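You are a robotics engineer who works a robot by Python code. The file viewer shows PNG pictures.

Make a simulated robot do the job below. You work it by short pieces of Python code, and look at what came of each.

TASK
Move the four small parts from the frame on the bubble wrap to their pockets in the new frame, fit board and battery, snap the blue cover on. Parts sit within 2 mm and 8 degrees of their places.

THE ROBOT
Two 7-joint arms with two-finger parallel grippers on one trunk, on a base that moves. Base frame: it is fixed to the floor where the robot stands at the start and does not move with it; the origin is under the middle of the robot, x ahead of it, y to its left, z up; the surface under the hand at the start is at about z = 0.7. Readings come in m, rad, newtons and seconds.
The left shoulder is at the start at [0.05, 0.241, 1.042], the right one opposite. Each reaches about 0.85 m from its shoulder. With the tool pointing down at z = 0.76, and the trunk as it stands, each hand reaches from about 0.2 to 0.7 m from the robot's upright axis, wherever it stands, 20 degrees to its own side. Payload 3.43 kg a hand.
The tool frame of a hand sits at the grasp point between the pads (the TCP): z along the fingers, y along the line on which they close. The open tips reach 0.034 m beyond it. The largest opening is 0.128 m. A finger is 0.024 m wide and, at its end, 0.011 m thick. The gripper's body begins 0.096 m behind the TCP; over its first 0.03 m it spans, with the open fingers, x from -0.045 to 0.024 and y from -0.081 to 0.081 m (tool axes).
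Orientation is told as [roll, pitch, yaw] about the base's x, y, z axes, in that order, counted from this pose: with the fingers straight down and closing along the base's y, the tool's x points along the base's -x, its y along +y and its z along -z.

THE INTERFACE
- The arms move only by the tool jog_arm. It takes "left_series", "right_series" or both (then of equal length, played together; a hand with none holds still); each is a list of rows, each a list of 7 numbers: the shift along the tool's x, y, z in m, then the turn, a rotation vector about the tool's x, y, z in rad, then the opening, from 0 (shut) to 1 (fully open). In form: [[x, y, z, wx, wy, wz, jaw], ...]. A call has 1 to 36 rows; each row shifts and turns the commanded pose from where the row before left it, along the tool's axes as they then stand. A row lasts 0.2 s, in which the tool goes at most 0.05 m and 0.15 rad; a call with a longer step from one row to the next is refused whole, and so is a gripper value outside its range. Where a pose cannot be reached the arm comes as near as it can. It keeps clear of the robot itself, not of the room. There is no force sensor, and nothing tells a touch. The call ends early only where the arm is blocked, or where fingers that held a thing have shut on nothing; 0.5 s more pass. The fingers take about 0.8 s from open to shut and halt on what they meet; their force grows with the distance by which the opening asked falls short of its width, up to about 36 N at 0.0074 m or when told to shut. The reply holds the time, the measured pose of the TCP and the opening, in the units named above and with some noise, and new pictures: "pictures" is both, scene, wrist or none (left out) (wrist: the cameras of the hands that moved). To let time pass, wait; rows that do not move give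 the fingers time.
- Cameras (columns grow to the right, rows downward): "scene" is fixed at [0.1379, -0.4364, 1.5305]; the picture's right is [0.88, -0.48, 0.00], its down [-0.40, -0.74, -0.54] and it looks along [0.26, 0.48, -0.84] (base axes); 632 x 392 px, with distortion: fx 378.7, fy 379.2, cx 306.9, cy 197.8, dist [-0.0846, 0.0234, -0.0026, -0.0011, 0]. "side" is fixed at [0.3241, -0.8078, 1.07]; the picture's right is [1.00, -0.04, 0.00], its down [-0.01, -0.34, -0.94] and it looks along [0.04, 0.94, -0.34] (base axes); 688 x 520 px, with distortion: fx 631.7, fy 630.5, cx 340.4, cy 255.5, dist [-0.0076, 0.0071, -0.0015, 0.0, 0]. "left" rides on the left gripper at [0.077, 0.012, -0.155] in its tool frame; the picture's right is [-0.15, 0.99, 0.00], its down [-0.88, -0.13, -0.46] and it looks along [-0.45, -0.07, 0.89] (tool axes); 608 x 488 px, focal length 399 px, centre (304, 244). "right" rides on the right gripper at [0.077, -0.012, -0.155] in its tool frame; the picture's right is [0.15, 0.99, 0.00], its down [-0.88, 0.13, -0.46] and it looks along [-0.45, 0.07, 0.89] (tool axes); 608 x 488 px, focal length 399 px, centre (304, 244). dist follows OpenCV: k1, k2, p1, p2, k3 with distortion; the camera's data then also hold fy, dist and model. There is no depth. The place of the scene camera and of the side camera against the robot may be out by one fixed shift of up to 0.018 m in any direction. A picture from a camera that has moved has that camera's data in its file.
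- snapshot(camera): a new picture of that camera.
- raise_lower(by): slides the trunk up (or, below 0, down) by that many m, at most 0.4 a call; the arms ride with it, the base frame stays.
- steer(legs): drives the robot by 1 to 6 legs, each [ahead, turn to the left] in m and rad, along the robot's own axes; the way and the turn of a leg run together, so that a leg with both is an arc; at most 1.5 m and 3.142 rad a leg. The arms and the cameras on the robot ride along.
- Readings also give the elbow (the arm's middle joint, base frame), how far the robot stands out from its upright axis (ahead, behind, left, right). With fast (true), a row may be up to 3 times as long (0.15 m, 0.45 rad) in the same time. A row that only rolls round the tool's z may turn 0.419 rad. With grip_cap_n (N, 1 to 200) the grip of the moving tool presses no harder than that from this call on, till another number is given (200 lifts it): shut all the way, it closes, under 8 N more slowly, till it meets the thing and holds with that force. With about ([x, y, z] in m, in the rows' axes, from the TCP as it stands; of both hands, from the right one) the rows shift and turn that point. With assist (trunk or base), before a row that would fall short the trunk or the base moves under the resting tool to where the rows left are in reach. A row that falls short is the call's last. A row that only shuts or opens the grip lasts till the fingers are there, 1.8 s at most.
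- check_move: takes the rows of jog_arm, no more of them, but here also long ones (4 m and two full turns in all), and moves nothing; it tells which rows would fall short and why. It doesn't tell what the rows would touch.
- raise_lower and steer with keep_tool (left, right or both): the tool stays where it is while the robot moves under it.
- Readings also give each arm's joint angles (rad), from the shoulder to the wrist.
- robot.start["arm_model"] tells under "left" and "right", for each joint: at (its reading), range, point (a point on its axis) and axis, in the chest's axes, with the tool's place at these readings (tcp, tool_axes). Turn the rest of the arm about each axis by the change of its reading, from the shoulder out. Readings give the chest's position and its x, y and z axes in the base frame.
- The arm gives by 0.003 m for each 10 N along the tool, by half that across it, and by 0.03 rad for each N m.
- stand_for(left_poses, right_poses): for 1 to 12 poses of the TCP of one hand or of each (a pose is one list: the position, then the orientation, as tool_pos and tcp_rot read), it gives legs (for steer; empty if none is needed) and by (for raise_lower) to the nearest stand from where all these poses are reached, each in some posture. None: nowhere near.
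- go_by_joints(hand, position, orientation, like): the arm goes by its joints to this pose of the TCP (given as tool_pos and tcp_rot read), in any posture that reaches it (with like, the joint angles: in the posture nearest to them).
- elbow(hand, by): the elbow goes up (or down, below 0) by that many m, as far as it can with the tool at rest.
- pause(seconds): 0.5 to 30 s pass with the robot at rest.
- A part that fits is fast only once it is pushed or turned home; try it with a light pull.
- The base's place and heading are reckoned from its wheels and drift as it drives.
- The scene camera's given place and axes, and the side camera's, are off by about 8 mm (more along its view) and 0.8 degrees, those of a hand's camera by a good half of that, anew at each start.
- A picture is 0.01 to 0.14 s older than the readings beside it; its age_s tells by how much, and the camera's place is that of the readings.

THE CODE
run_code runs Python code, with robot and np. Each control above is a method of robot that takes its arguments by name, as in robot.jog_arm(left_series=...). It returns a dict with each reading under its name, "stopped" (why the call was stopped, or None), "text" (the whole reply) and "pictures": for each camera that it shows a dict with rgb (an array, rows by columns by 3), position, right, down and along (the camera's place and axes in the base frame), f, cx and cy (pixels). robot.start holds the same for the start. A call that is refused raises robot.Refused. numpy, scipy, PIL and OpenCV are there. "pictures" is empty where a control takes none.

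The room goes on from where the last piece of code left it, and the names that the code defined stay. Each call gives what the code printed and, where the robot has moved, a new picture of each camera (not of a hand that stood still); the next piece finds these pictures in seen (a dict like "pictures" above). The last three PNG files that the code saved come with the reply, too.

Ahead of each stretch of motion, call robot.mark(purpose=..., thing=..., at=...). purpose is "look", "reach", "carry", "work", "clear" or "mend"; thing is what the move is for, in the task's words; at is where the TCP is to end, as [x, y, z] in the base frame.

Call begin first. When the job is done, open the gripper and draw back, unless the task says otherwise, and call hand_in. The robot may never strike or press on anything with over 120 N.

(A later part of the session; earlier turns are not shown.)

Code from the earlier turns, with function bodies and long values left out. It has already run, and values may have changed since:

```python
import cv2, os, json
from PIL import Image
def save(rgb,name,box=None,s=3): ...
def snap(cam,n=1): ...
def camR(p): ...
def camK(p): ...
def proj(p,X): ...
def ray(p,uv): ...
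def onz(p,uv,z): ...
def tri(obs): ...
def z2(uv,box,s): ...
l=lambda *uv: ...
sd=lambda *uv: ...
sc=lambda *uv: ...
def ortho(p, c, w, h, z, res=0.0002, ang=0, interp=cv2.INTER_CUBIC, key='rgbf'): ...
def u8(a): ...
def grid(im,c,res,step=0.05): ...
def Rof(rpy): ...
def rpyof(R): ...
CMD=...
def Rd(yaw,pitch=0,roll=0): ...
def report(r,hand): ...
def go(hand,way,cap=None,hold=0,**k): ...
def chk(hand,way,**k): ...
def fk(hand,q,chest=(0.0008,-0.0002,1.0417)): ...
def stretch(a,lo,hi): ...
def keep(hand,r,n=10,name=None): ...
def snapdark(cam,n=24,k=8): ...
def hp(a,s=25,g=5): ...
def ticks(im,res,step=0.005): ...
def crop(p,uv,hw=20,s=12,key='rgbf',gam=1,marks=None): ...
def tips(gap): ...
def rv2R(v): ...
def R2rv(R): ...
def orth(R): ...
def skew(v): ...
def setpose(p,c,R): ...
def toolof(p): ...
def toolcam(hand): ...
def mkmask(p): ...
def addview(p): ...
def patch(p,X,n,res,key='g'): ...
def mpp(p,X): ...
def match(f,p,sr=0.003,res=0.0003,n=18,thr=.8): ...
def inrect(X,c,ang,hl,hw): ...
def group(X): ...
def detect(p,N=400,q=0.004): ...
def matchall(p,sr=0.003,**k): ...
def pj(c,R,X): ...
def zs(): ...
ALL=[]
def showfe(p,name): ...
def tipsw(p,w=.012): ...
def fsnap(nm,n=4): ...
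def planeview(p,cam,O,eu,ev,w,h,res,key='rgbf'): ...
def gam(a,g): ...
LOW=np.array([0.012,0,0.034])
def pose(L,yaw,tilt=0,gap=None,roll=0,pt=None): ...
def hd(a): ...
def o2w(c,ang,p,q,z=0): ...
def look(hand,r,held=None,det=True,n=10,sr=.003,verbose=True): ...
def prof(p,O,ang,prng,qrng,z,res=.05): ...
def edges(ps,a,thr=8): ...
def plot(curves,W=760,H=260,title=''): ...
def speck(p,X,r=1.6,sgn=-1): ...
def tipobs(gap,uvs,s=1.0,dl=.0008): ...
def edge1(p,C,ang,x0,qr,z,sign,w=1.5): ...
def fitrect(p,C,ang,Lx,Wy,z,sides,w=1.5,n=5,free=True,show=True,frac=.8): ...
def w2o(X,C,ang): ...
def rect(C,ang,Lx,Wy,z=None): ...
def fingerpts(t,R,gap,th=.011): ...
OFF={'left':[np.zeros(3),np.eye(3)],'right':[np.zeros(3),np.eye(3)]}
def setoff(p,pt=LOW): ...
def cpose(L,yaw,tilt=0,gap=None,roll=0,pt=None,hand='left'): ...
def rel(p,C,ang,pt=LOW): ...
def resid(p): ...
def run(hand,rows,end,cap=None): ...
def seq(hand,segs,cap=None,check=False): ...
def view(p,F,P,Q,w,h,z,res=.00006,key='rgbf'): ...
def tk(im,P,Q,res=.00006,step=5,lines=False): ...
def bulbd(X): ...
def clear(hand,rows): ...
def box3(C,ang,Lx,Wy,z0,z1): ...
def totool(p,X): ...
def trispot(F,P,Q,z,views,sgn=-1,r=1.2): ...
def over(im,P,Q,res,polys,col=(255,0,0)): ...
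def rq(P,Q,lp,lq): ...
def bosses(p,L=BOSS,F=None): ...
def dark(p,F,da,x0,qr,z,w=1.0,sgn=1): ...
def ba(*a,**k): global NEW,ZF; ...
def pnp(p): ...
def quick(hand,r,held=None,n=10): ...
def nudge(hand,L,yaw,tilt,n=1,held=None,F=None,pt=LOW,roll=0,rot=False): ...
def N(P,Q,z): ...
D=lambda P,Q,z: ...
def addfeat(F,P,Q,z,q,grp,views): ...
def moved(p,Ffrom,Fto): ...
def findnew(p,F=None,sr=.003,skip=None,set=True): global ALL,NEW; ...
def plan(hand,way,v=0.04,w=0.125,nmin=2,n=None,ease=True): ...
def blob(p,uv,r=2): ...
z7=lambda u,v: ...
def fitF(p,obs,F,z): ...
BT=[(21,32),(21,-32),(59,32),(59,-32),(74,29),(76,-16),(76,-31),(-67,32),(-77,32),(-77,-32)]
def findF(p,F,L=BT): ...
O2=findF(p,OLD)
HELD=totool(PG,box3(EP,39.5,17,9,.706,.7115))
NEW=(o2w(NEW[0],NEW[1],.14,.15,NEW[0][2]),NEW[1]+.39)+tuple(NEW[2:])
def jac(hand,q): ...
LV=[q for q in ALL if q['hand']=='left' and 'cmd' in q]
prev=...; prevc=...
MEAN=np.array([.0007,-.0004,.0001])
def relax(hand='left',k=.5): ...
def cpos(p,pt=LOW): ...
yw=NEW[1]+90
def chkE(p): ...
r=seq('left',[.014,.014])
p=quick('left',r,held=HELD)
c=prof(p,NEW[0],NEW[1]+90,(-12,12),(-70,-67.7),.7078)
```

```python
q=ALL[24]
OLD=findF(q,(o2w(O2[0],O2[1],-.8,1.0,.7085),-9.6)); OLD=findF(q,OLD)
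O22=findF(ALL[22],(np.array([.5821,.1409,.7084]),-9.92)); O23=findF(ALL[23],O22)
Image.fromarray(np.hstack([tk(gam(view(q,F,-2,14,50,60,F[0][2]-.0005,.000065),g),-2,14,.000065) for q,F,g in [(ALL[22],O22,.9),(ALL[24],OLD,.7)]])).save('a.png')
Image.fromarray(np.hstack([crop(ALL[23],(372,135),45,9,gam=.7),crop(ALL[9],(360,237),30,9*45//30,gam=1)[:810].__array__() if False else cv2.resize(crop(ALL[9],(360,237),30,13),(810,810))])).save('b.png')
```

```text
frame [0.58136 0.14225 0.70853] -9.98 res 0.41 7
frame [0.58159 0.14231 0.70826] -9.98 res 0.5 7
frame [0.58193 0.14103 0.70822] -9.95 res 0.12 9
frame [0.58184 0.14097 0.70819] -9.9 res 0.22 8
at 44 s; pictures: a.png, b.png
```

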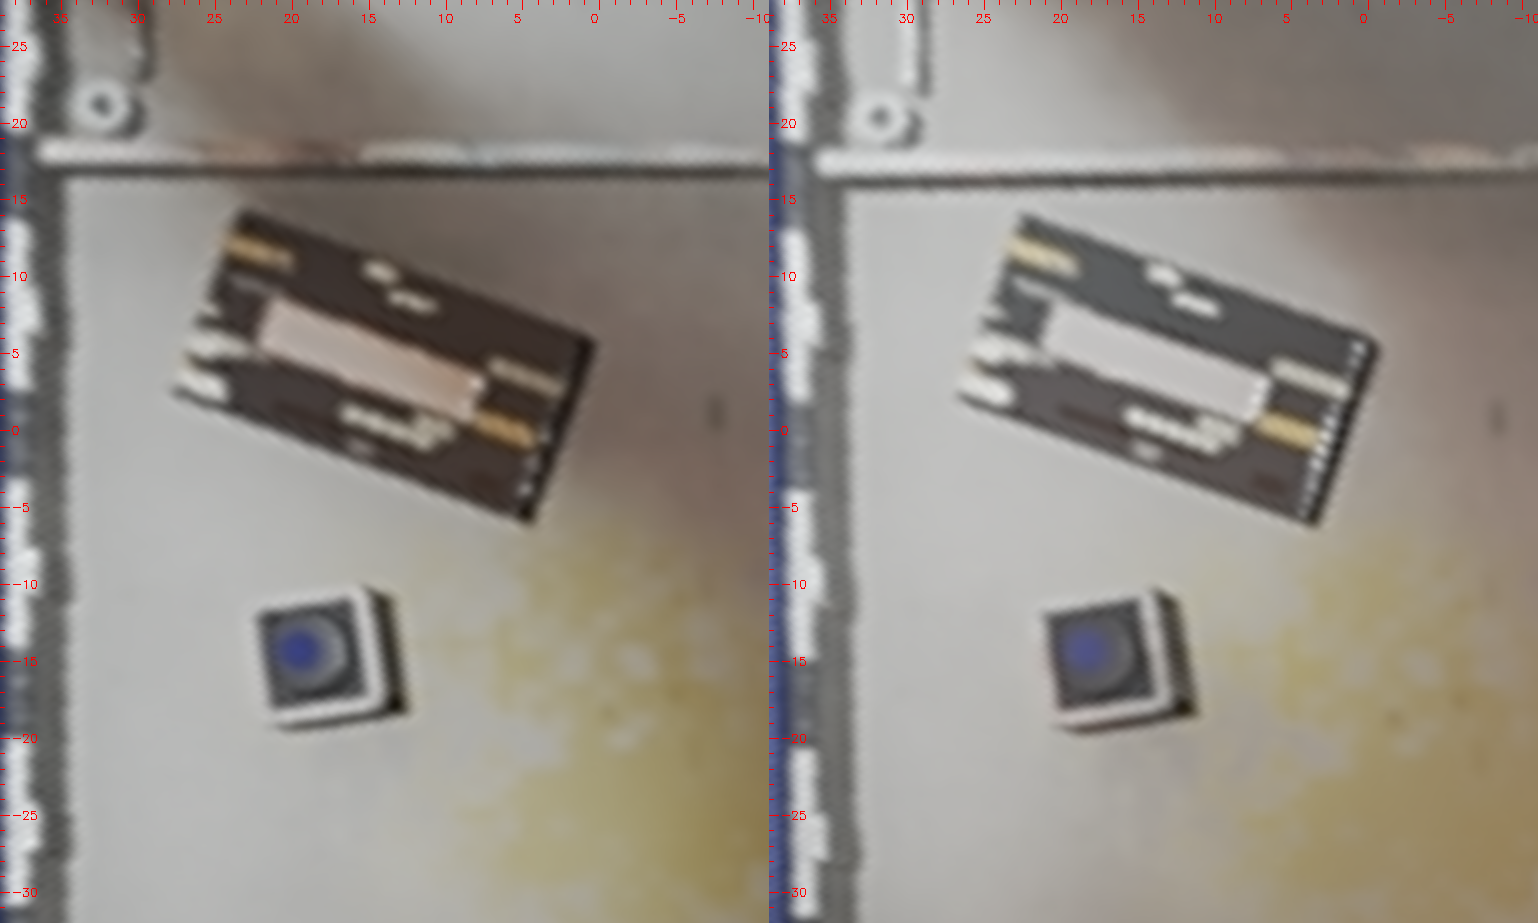

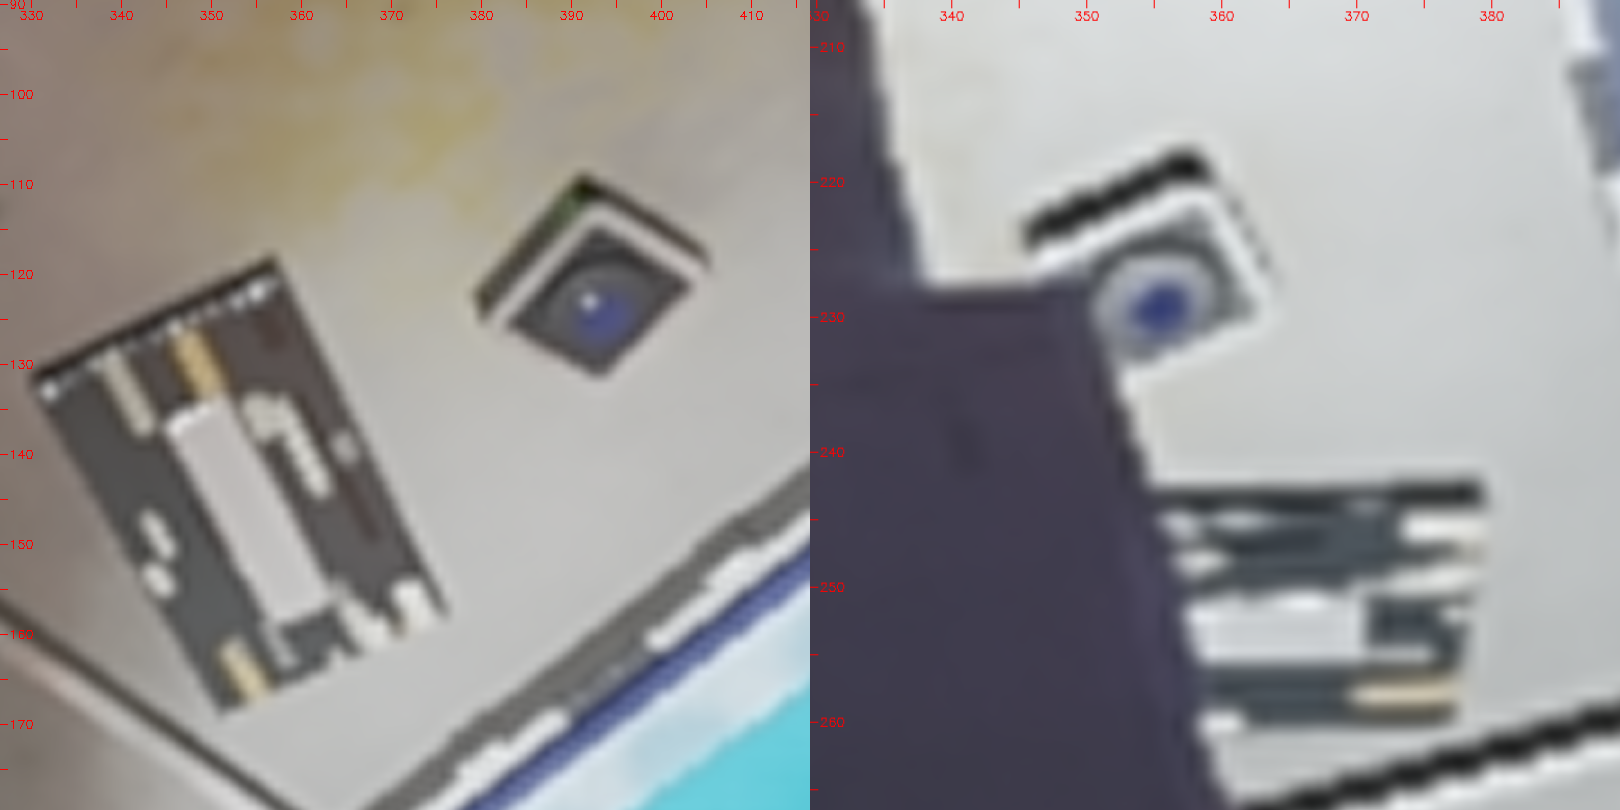

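```python
CP=o2w(OLD[0],OLD[1],-15.2,15.9,.7088); print(CP)
t,R=toolof(ALL[-1]); L0=t+R@LOW; OFF['left']=[MEAN.copy(),np.eye(3)]
w=[cpose(L0+[0,0,.012],-9,28),cpose((.47,0,.75),-5,23,.018),cpose(o2w(CP,-.5,-12,-4,.732),-.5,20,.018),cpose(o2w(CP,-.5,-4,-1.2,.718),-.5,20,.018)]
rows,_=plan('left',w); clear('left',rows); t_=robot.check_move(left_series=rows)['text']; print(len(rows),t_)
if 'every row' in t_:
    robot.mark(purpose='reach',thing='small part (camera) in the old frame',at=cpose(o2w(CP,-.5,-3,-1,.7069),-.5,20)[0].round(4).tolist())
    r=go('left',w,hold=1); p=look('left',r); rel(p,CP,-.5); setoff(p); OLD=findF(p,(OLD[0],-9.4))
    save(p['rgb'],'a.png',(200,110,400,280),6)
    Image.fromarray(ticks(ortho(p,CP,.06,.06,.7088,.00007,np.radians(-.5)),.00007)).save('b.png')
```

```text
[0.56937888 0.1606033  0.7088    ]
bulb mm [298, 294, 275, 240, 199, 164, 138, 115, 97, 75, 63, 57, 55] fan 0.048 z [15, 23, 32, 40, 47, 50, 49, 47, 44, 39, 33, 24, 18]
13 every row is in reach
left t 47.5 stopped None pos [0.5651 0.1567 0.7542] err mm [ 0.8 -3.1  0.2] rot [  0.11 -19.94  -0.4 ] gap 0.0172 q [1.539, 0.599, -1.745, 1.627, 1.218, -1.216, 1.115] elbow [0.3159, 0.3962, 1.0327] chest [-0.0003, 0.0008, 1.0445]
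view 26 cam in tool [  77.49   11.53 -155.21]
ZM 0.70241 feat 427 obs 2560 med px 0.084 p90 0.36
left mount mm [ 3.2   1.12 -1.52] mrad [-12.5   3.9  -3.2] sd [0.18 0.16 0.26 0.55 0.73 0.7 ]
right mount mm [-1.45 -5.42 -7.91] mrad [-10.5   4.1   2. ] sd [0.47 0.42 0.49 1.32 1.47 1.15]
id 28 matches 50 47 tool [0.5648 0.1564 0.7537] -cmd [ 0.5  -3.45 -0.23] -meas [ 0.   -0.3  -0.28] rpy [  0.1  -19.9   -0.36] LOW [0.5651 0.1564 0.7177]
LOW rel [ -4.23  -4.19 717.67] dyaw 0.14 roll 0.10 tilt 19.90
offset mm [ 0.44 -3.39 -0.23] deg [0.09 0.1  0.17]
frame [0.58112 0.1423  0.70804] -9.4 res 0.09 4
at 48 s; pictures: scene, left, side, a.png, b.png
```

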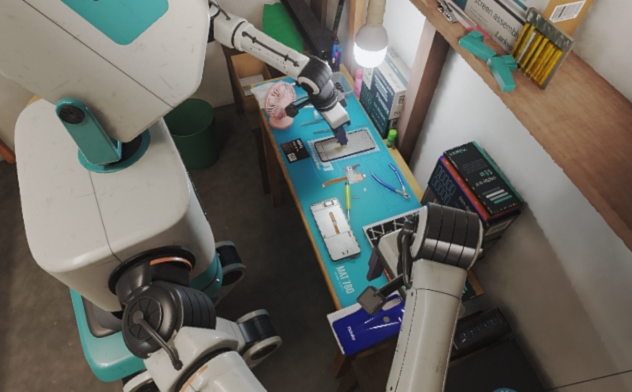

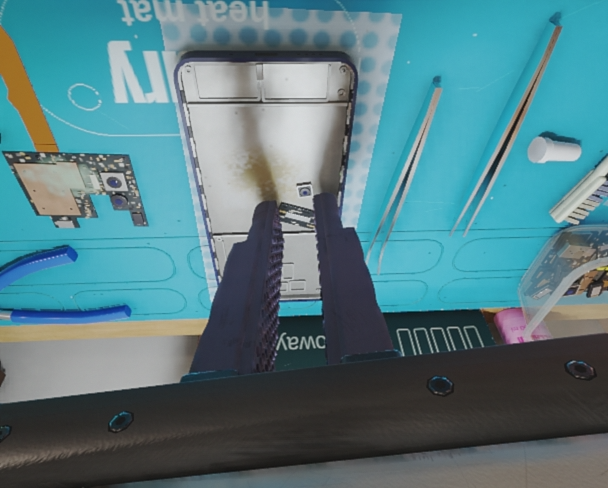

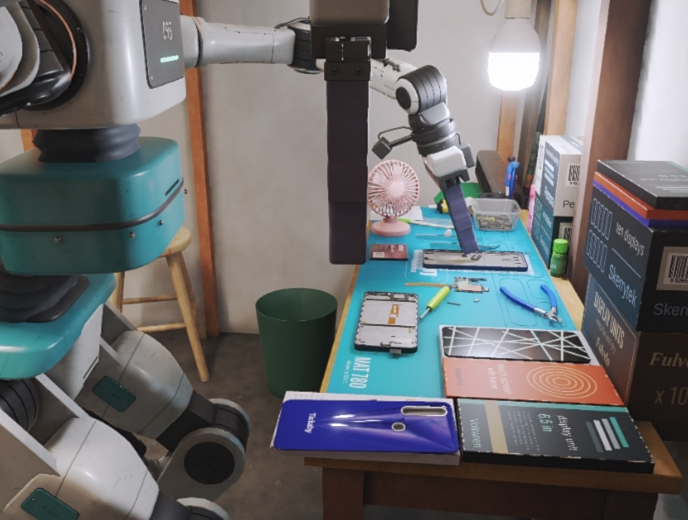

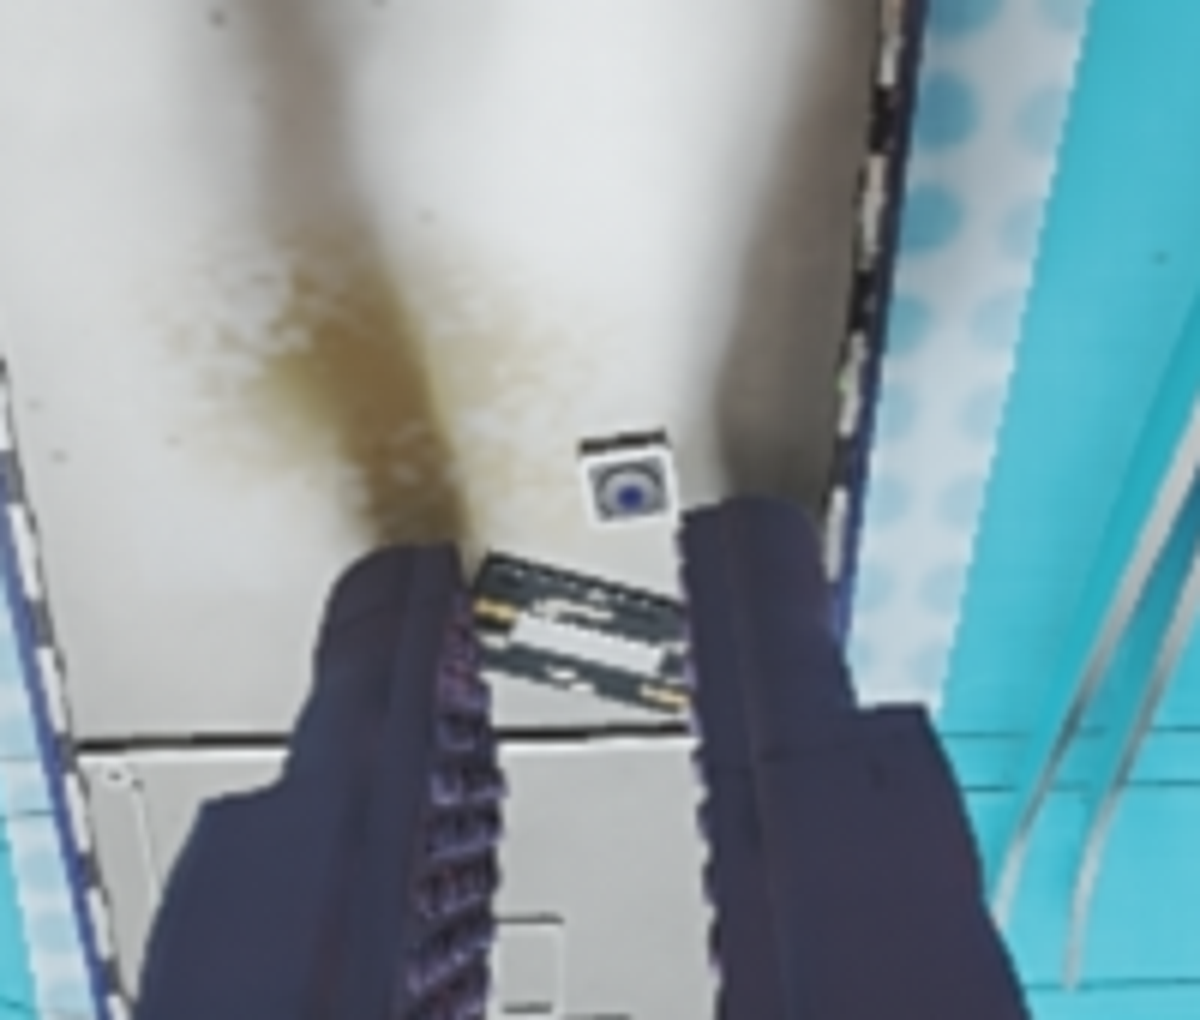

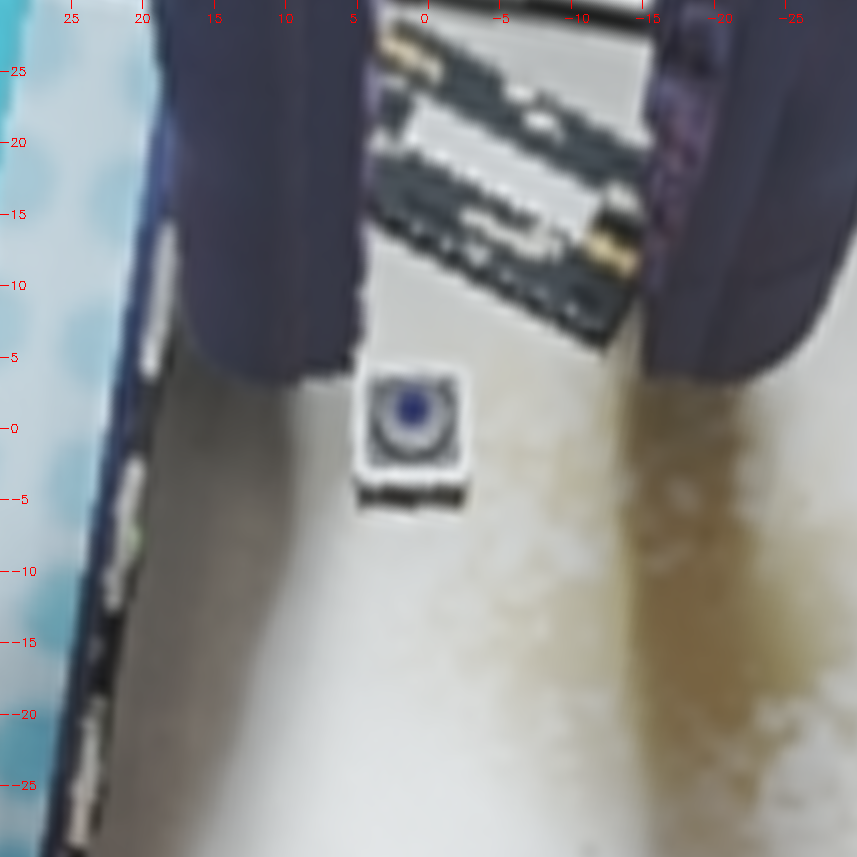

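```python
CP=o2w(CP,-.5,.3,1.2,.7088); relax()
r=go('left',[cpose(o2w(CP,-.5,-2.8,-1,.7115),-.5,20,.0135)],n=3,hold=1); p=quick('left',r); rel(p,CP,-.5); setoff(p)
t,R=toolof(p); e=w2o(t+R@LOW,CP,-.5)
if abs(e[1]+1)<1.6:
    p=nudge('left',o2w(CP,-.5,-2.8,-1+.3*(e[1]+1),.7070),-.5,20,n=2,F=(CP,-.5))
OLD=findF(p,OLD)
Image.fromarray(ticks(ortho(p,CP,.06,.05,.7088,.00007,np.radians(-.5)),.00007)).save('b.png')
```

```text
left t 48.5 stopped None pos [0.5661 0.1599 0.7484] err mm [ 0.2 -2.9  1. ] rot [ -0.06 -20.05  -0.63] gap 0.0141 q [1.527, 0.609, -1.747, 1.621, 1.204, -1.196, 1.1] elbow [0.3161, 0.4018, 1.0291] chest [-0.0003, 0.0009, 1.0445]
view 27 cam in tool [  78.11   12.96 -153.93]
id 29 matches 93 89 -meas [ 0.98  0.45 -0.51] LOW [0.5674 0.161  0.7111]
LOW rel [ -2.32  -0.8  711.09] dyaw -0.23 roll -0.03 tilt 20.20
offset mm [ 1.05 -1.7  -0.21] deg [ 0.06 -0.1  -0.07]
left t 49.4 stopped None pos [0.5669 0.1609 0.7431] err mm [ 1.5 -1.7 -0.2] rot [ -0.06 -20.11  -0.57] gap 0.0143 q [1.518, 0.609, -1.751, 1.623, 1.197, -1.19, 1.107] elbow [0.3167, 0.4025, 1.0279] chest [-0.0003, 0.0008, 1.0445]
view 28 cam in tool [  78.94   11.57 -155.01]
id 30 matches 92 90 -meas [0.06 0.32 0.44] LOW [0.5665 0.1612 0.707 ]
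LOW rel [ -3.14  -0.67 707.  ] dyaw -0.08 roll -0.08 tilt 20.16
offset mm [ 0.72 -1.42 -0.2 ] deg [ 0.01 -0.06  0.07]
frame [0.58087 0.14299 0.70768] -9.32 res 0.06 4
at 49 s; pictures: scene, left, side, b.png
```

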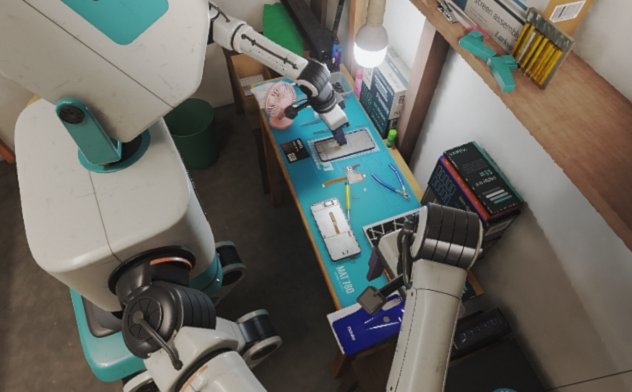

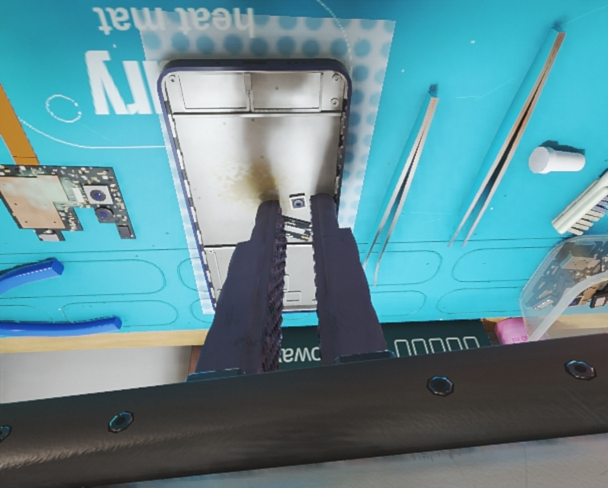

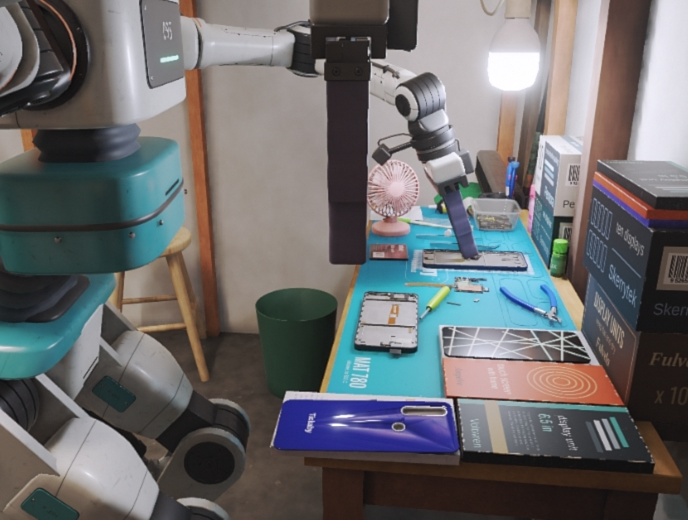

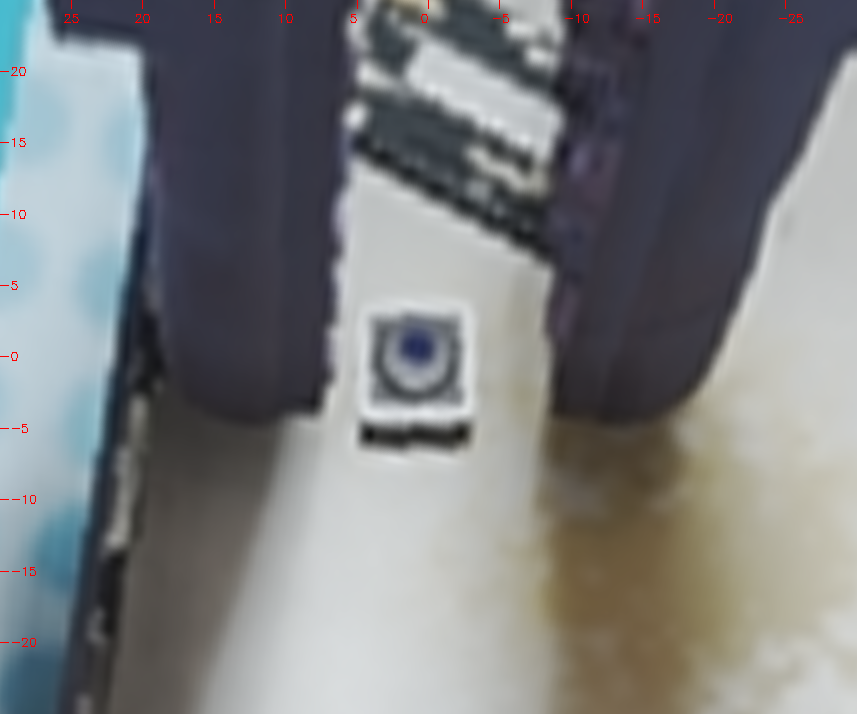

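```python
r=seq('left',[0],cap=3); p=quick('left',r); rel(p,CP,-.5); setoff(p); OLD=findF(p,OLD)
def inhand(q,dz,lat=(-1,1),pr=(-8,14),at=(0,2),thr=10):
    t,R=toolof(q); L=t+R@LOW; yaw=np.degrees(rpyof(R)[2])
    c=prof(q,L,yaw,pr,lat,L[2]+dz); print(q['id'],'tan',round(c[2],2),edges(c[0],c[1],thr))
    print('   lat',edges(*prof(q,L,yaw+90,(-9,9),(-at[1],-at[0]),L[2]+dz)[:2],thr))
for q in ALL[-2:]: inhand(q,.0018,lat=(-1,2),at=(-2.8,-1.8))
save(p['rgb'],'a.png',(250,160,340,240),10)
```

```text
left t 50.4 stopped None pos [0.5667 0.161  0.743 ] err mm [ 1.3 -1.6 -0.3] rot [ -0.06 -20.11  -0.57] gap 0.008 q [1.518, 0.609, -1.751, 1.623, 1.196, -1.192, 1.107] elbow [0.3167, 0.4025, 1.0279] chest [-0.0003, 0.0008, 1.0445]
view 29 cam in tool [  78.85   11.57 -154.97]
id 31 matches 94 91 -meas [0.04 0.33 0.46] LOW [0.5664 0.1613 0.7069]
LOW rel [ -3.33  -0.51 706.92] dyaw -0.07 roll -0.04 tilt 20.15
offset mm [ 0.53 -1.27 -0.29] deg [ 0.06 -0.05  0.09]
frame [0.58054 0.1433  0.70782] -9.19 res 0.23 4
30 tan 0.86 [(-3.35, -141), (-1.5, 151), (-0.2, -115), (1.0, 48), (2.75, -43), (6.0, 104), (7.35, -13), (13.7, -88)]
   lat [(-7.35, 63), (-5.55, 11), (-2.4, -131), (-1.0, 28), (1.95, 19), (5.55, 180), (6.6, -14), (8.1, -25)]
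31 tan 0.86 [(-3.15, -116), (-1.25, 123), (-0.0, -117), (1.25, 77), (2.75, -38), (3.25, -38), (6.35, 100), (7.55, -12), (13.65, -42)]
   lat [(-3.5, -31), (1.0, 10), (4.05, 125), (6.55, -34)]
at 50 s; pictures: scene, left, side, a.png
```

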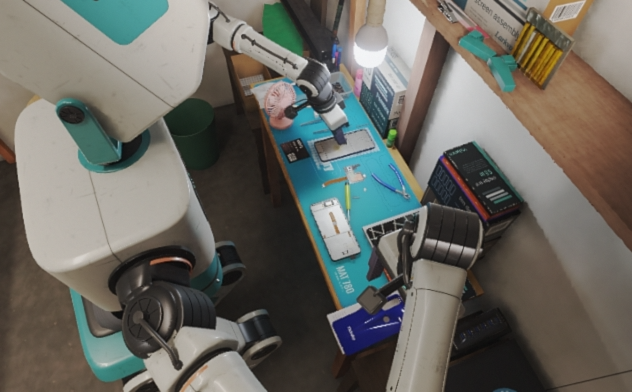

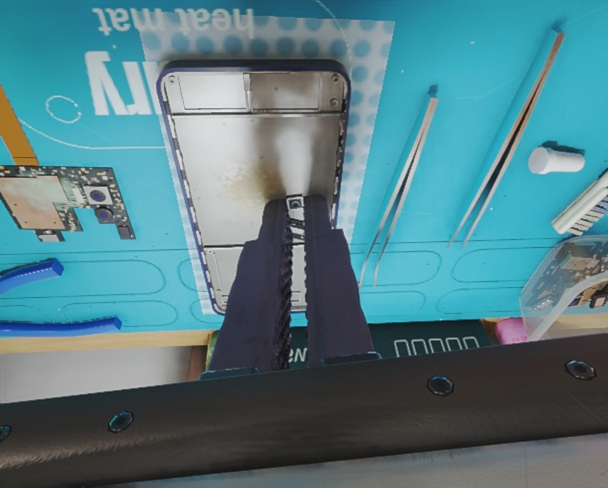

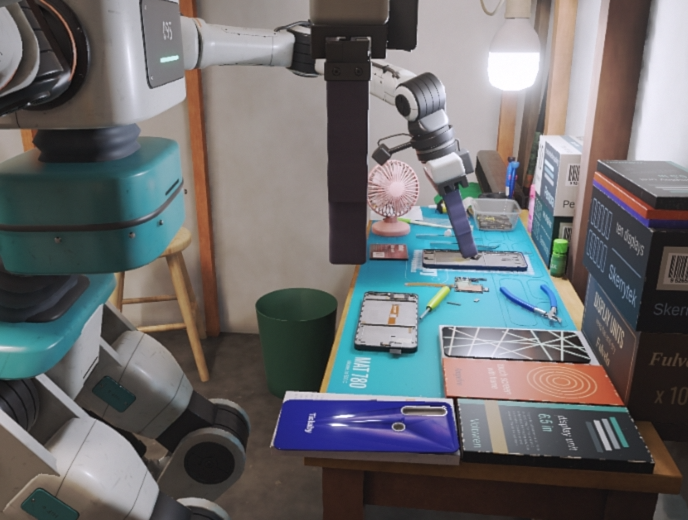

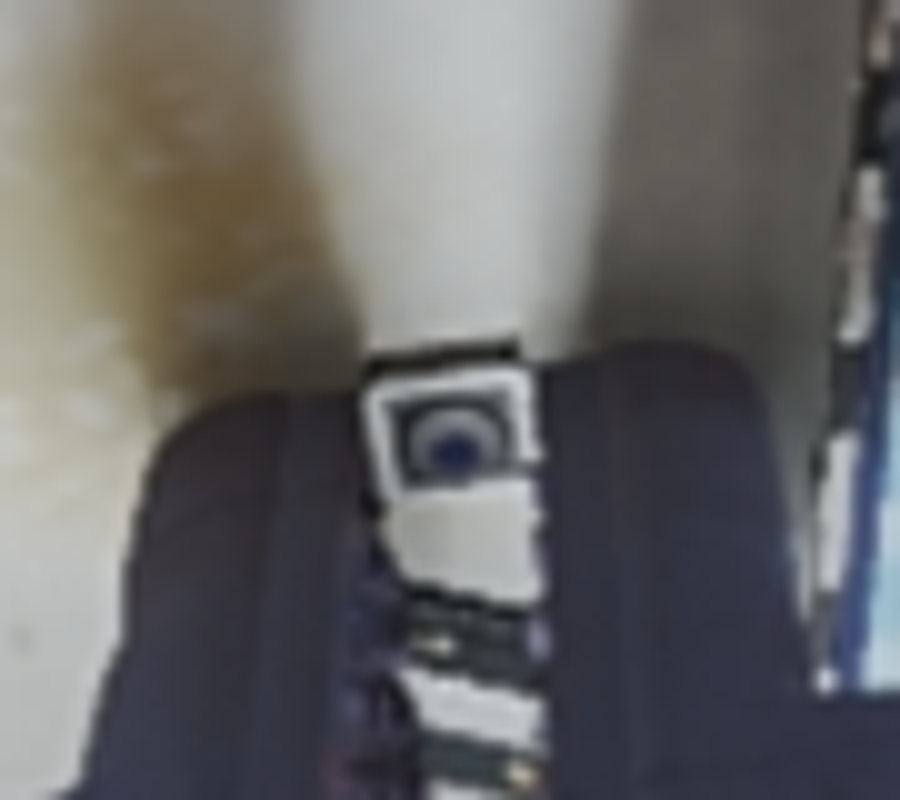

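```python
PG=ALL[-1]; t,R=toolof(PG); L0=t+R@LOW
HELD=totool(PG,box3(o2w(L0,-.5,3,0),-.5,12,11,.705,.711))
OFF['left']=[np.array([.001,-.0013,0]),np.eye(3)]
yw=NEW[1]; T=N(68.2-2.95,14.4,.7135)
w=[cpose(L0+[-.002,-.001,.011],-1,20),cpose((.52,.085,.745),-25,19),cpose((.45,-.07,.748),-75,19),cpose(T+[.002,.008,.012],yw+2,20.15),cpose(T,yw,20.15)]
rows,_=plan('left',w,w=.135); clear('left',rows); t_=robot.check_move(left_series=rows)['text']; print(len(rows),t_)
def chkC(p,save_=True):
    print('P walls',[dark(p,NEW,0,x,qr,.7061,1.3) for x,qr in [(62.6,(12,17)),(45.1,(6,10)),(63.9,(-29,-25)),(71,(-29,-25)),(17.2,(-25,-5))]],'Q rail',[dark(p,NEW,90,x,(-50,-37),.7066,1.3,-1) for x in (30.3,-30.3)],'vert pocket',[dark(p,NEW,90,x,(-55,-47),.7066,1.3,-1) for x in (4.4,11.4)])
    findF(p,(np.r_[NEW[0][:2],.7072],NEW[1])); print(NEW[:2])
    Image.fromarray(over(tk(gam(view(p,NEW,55,0,84,60,.7061),.9),55,0),55,0,.00006,[rq(68,14.4,9.2,9.2)])).save('a.png')
if 'every row' in t_:
    robot.mark(purpose='carry',thing='small part (camera)',at=(w[-1][0]-[0,0,.0045]).round(4).tolist())
    r=go('left',w,w=.135,hold=1); p=look('left',r,held=HELD); findnew(p,set=False); rel(p,*NEW[:2]); setoff(p); chkC(p); inhand(p,.0018,lat=(-1,2),at=(-2.8,-1.8))
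```

```text
bulb mm [55, 56, 62, 71, 80, 76, 77, 79, 85, 94, 106, 121, 138, 159, 173, 184, 193, 198, 199] fan 0.042 z [11, 18, 27, 36, 43, 45, 46, 47, 47, 47, 48, 48, 48, 47, 42, 34, 25, 18, 13]
19 every row is in reach
left t 54.8 stopped None pos [ 0.4193 -0.1425  0.7496] err mm [-0.5 -2.4  0. ] rot [ -0.06 -20.23 -99.01] gap 0.008 q [1.454, 0.021, -1.649, 1.395, 1.597, -1.141, -0.379] elbow [0.3588, 0.2288, 1.0051] chest [0.0008, -0.0007, 1.0396]
view 30 cam in tool [  77.91   12.57 -154.9 ]
ZM 0.70245 feat 482 obs 2941 med px 0.089 p90 0.38
left mount mm [ 3.24  1.25 -1.45] mrad [-12.1   3.5  -3.1] sd [0.17 0.15 0.24 0.51 0.67 0.65]
right mount mm [-1.32 -5.37 -7.87] mrad [-10.5   3.8   2.1] sd [0.45 0.41 0.48 1.3  1.43 1.14]
id 32 matches 25 26 tool [ 0.4205 -0.1419  0.7488] -cmd [ 0.69 -1.79 -0.79] -meas [ 0.59  0.24 -0.4 ] rpy [ -0.03 -20.12 -99.  ] LOW [ 0.4204 -0.1423  0.7127]
frame n 16 mad 0.14 shift [ 0.31 -0.05] dang 0.38
LOW rel [ 65.73  14.24 712.71] dyaw 0.15 roll -0.03 tilt 20.12
offset mm [ 0.68 -1.77 -0.79] deg [0.03 0.02 0.14]
P walls [62.8, 45.45, 64.45, 71.45, 17.65] Q rail [30.15, -30.75] vert pocket [4.15, 11.15]
frame [ 0.41654 -0.07549  0.70711] -99.15 res 0.08 6
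(array([ 0.41676284, -0.07516029,  0.70879259]), np.float64(-99.15060035426939))
32 tan 0.86 [(-7.5, -11), (-3.5, 62), (-0.65, -95), (0.65, 25), (1.4, -19), (6.35, 30), (7.4, -33)]
   lat [(-7.75, -20), (-6.55, 79), (-5.45, -82), (-4.5, 55), (-3.9, -64), (-2.9, 114), (3.15, -110), (4.35, 28), (6.15, -14)]
at 55 s; pictures: scene, left, side, a.png
```

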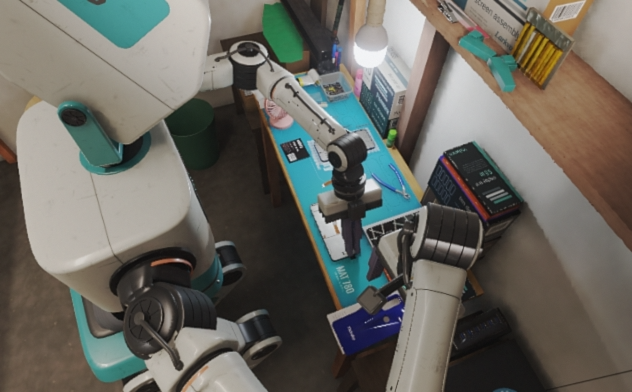

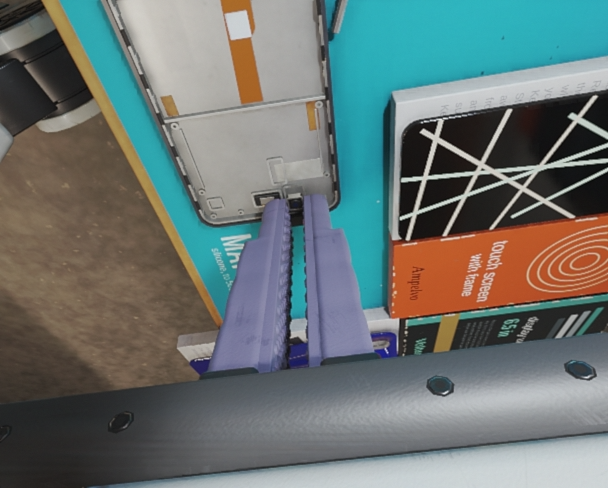

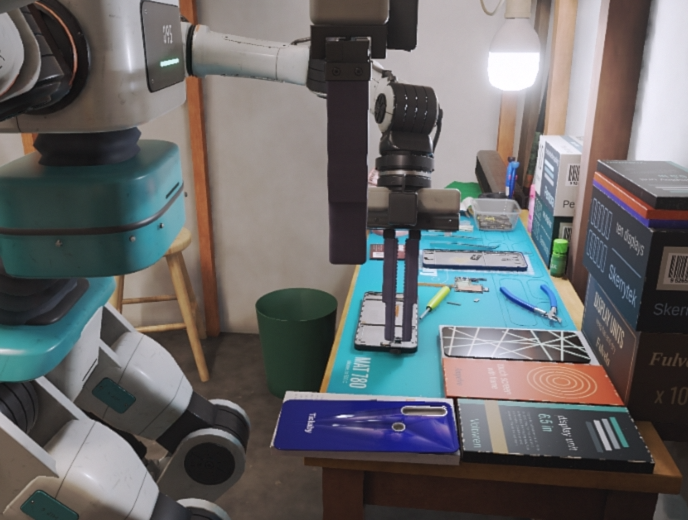

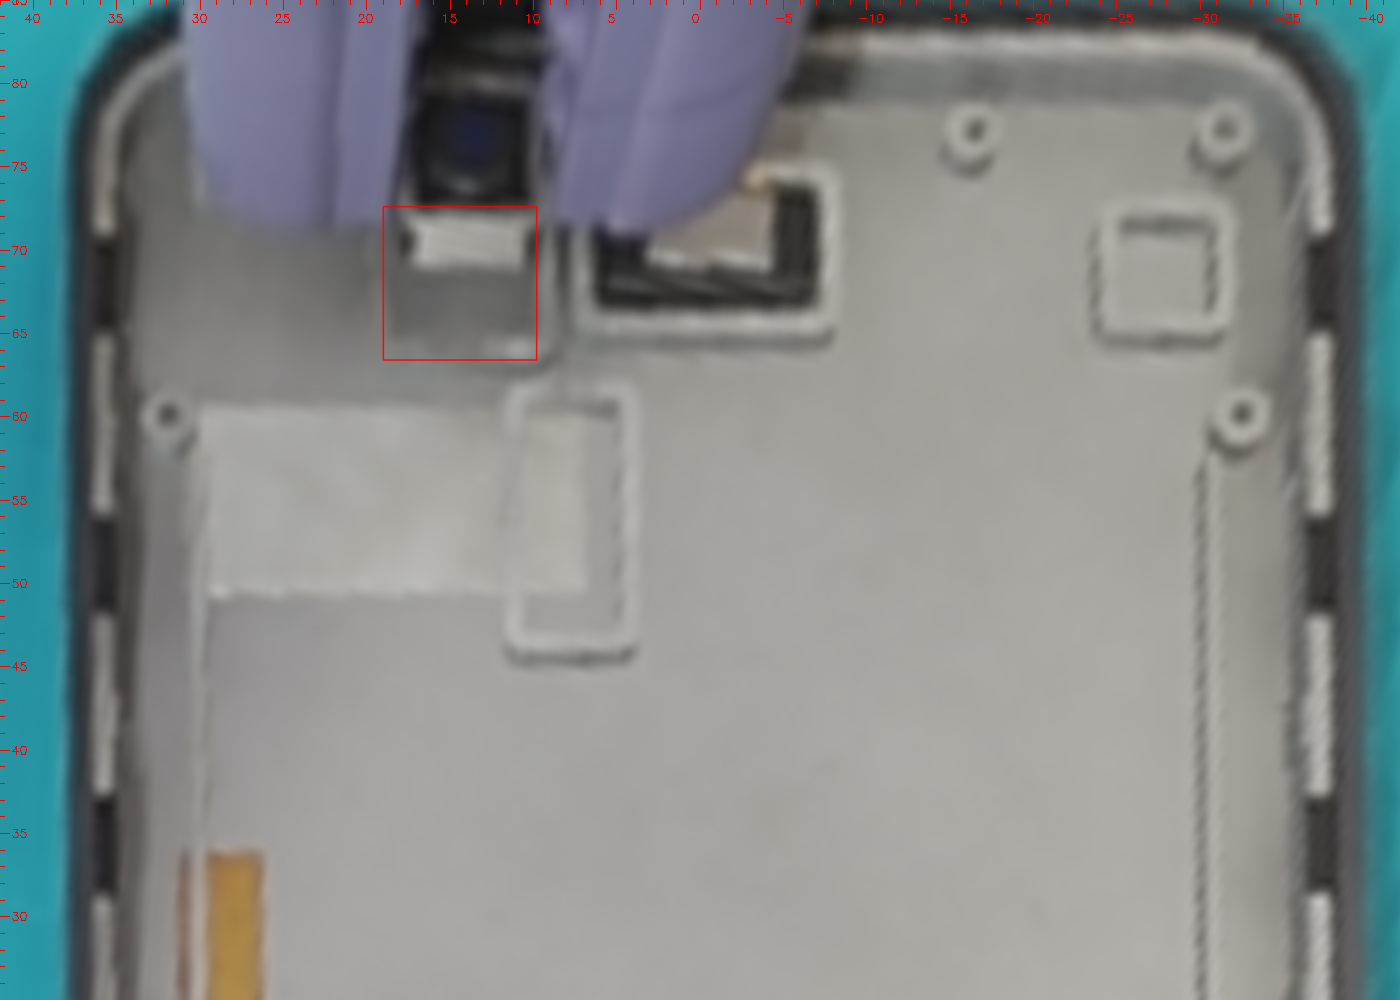

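```python
def setnew(p,L=BT):
    global NEW
    F=findF(p,(np.r_[NEW[0][:2],.7072],NEW[1]),L); print('shift',w2o(F[0],*NEW[:2])[:2].round(2),round(F[1]-NEW[1],2)); NEW=(np.r_[F[0][:2],NEW[0][2]],F[1])+tuple(NEW[2:])
setnew(ALL[-1]); relax(); OFF['left'][0][2]=-.0002
r=go('left',[cpose(N(65.2,14.2,.7092),NEW[1],20.15)],n=3,hold=1); p=quick('left',r,held=HELD); rel(p,*NEW[:2]); setoff(p); chkC(p)
```

```text
frame [ 0.41654 -0.07549  0.70711] -99.15 res 0.08 6
shift [ 0.36 -0.17] 0.0
left t 55.7 stopped None pos [ 0.4182 -0.141   0.7458] err mm [-1.4 -0.4  0.3] rot [ -0.06 -20.23 -99.01] gap 0.008 q [1.454, 0.023, -1.67, 1.398, 1.6, -1.121, -0.377] elbow [0.3548, 0.2282, 1.0049] chest [-0.0001, 0.0005, 1.0424]
view 31 cam in tool [  77.39   12.44 -153.32]
id 33 matches 64 57 -meas [ 0.78 -0.29  0.02] LOW [ 0.4194 -0.1419  0.7087]
LOW rel [ 65.12  13.34 708.71] dyaw 0.18 roll 0.00 tilt 20.14
offset mm [-0.15 -0.87 -0.69] deg [0.04 0.01 0.32]
P walls [62.4, 45.05, 64.05, 71.05, 17.3] Q rail [30.35, -30.55] vert pocket [4.35, 11.4]
frame [ 0.41655 -0.07564  0.70689] -99.21 res 0.06 6
(array([ 0.41653991, -0.07548652,  0.70879259]), np.float64(-99.1471636369428))
at 56 s; pictures: scene, left, side, a.png
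```

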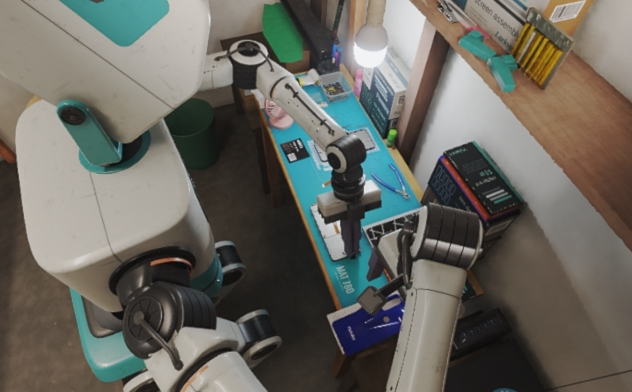

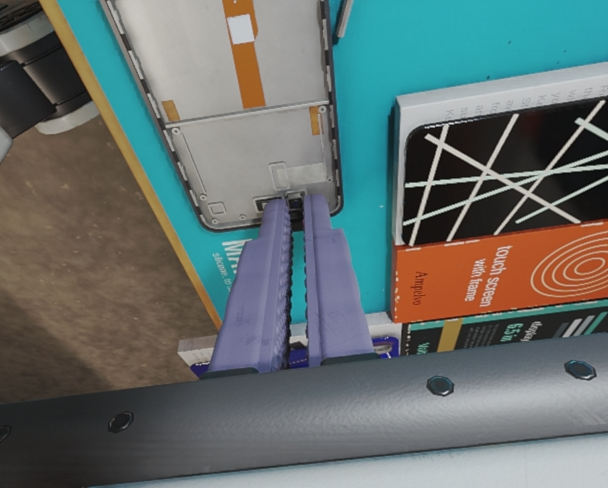

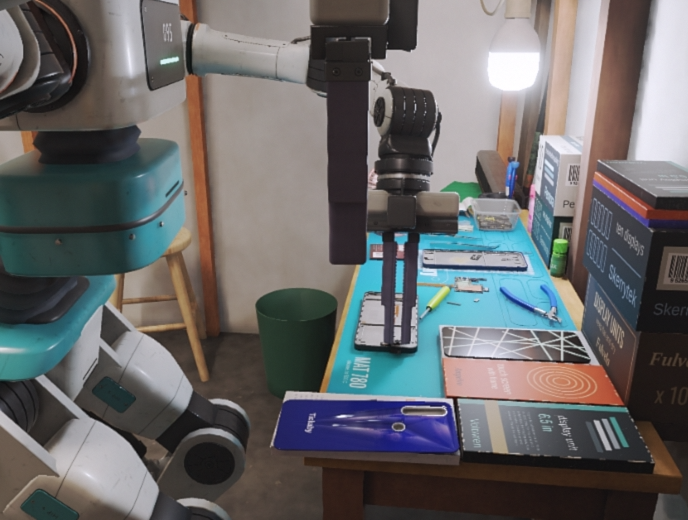

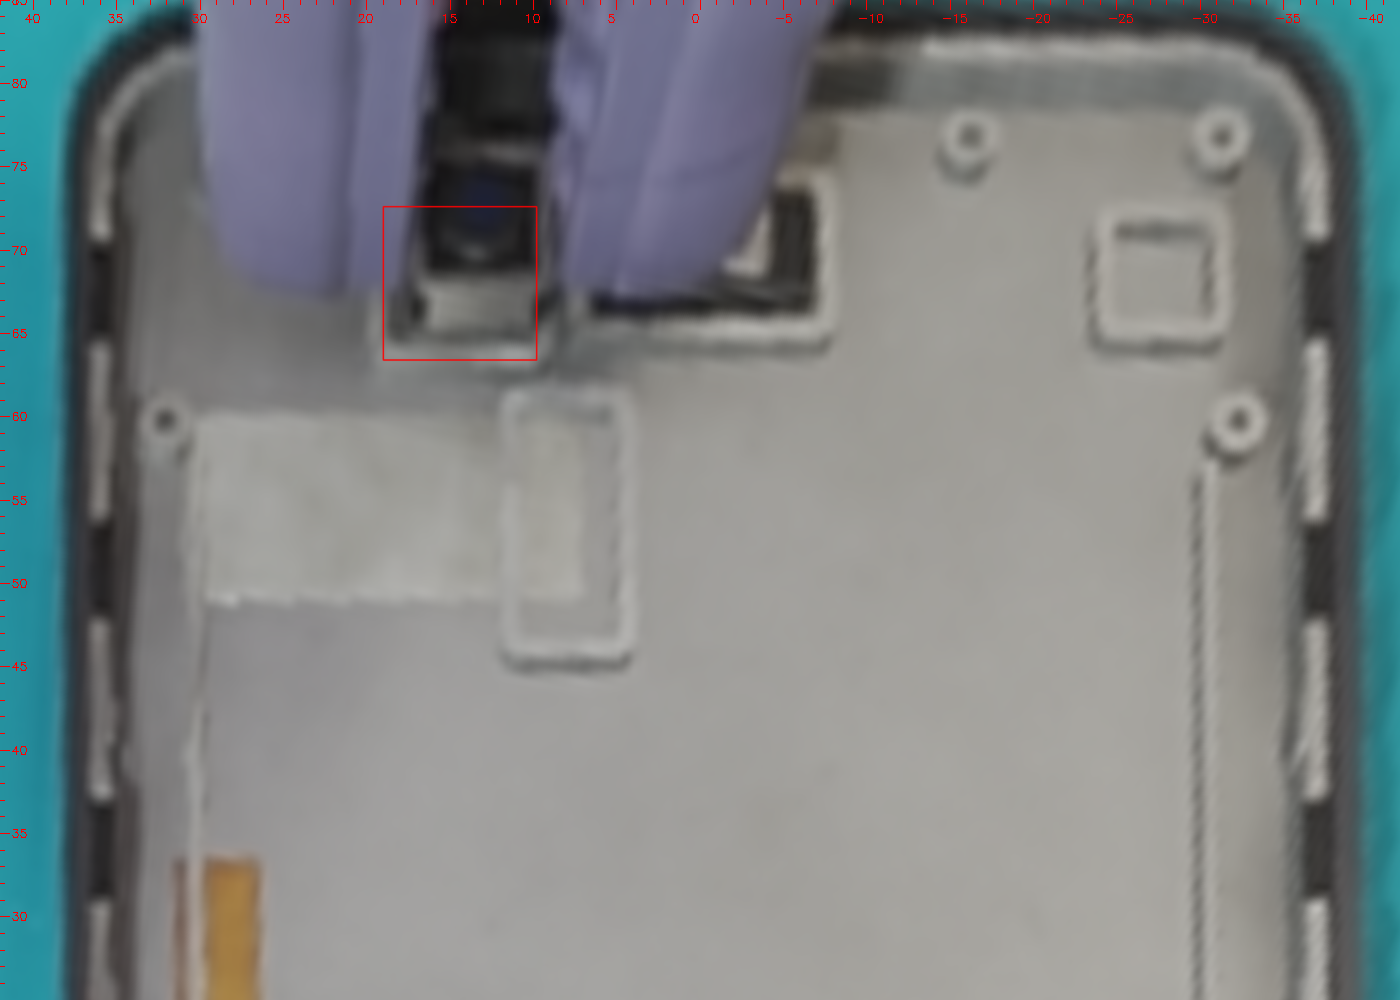

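```python
def D(P,Q,z=0): return o2w((0,0),NEW[1],P,Q,z/1e3)
def trim(P,Q,z=0,held=None,hand='left',pt=LOW):
    c=CMD[hand]; r=go(hand,[(c[0]+D(P,Q,z),None,None)],n=1,hold=2); p=quick(hand,r,held=held); rel(p,*NEW[:2],pt=pt); setoff(p,pt); return p
p=trim(.05,.68,.1,HELD); e=cpos(p)[:2]-[65.2,14.22]; print(e)
if np.abs(e).max()<.3:
    r=seq('left',[.0145,.0145]); p=quick('left',r,held=HELD); rel(p,*NEW[:2])
chkC(p)
```

```text
left t 56.4 stopped None pos [ 0.4213 -0.1409  0.7456] err mm [ 1.1 -0.2  0. ] rot [ -0.06 -20.05 -99.47] gap 0.008 q [1.452, 0.017, -1.667, 1.384, 1.606, -1.126, -0.394] elbow [0.3595, 0.2267, 1.0057] chest [-0.0002, 0.0005, 1.0424]
view 32 cam in tool [  75.93   11.4  -153.88]
id 34 matches 60 58 -meas [ 0.21 -0.27 -0.23] LOW [ 0.4212 -0.1424  0.7089]
LOW rel [ 65.28  15.23 708.88] dyaw -0.27 roll -0.04 tilt 20.12
offset mm [ 1.03 -1.17 -0.62] deg [ 0.07  0.06 -0.15]
[0.07574068 1.00529169]
P walls [62.5, 45.15, 64.2, 71.2, 17.4] Q rail [30.25, -30.55] vert pocket [4.3, 10.95]
frame [ 0.41654 -0.07561  0.70707] -99.14 res 0.07 6
(array([ 0.41653991, -0.07548652,  0.70879259]), np.float64(-99.1471636369428))
at 56 s; pictures: scene, side, a.png
```

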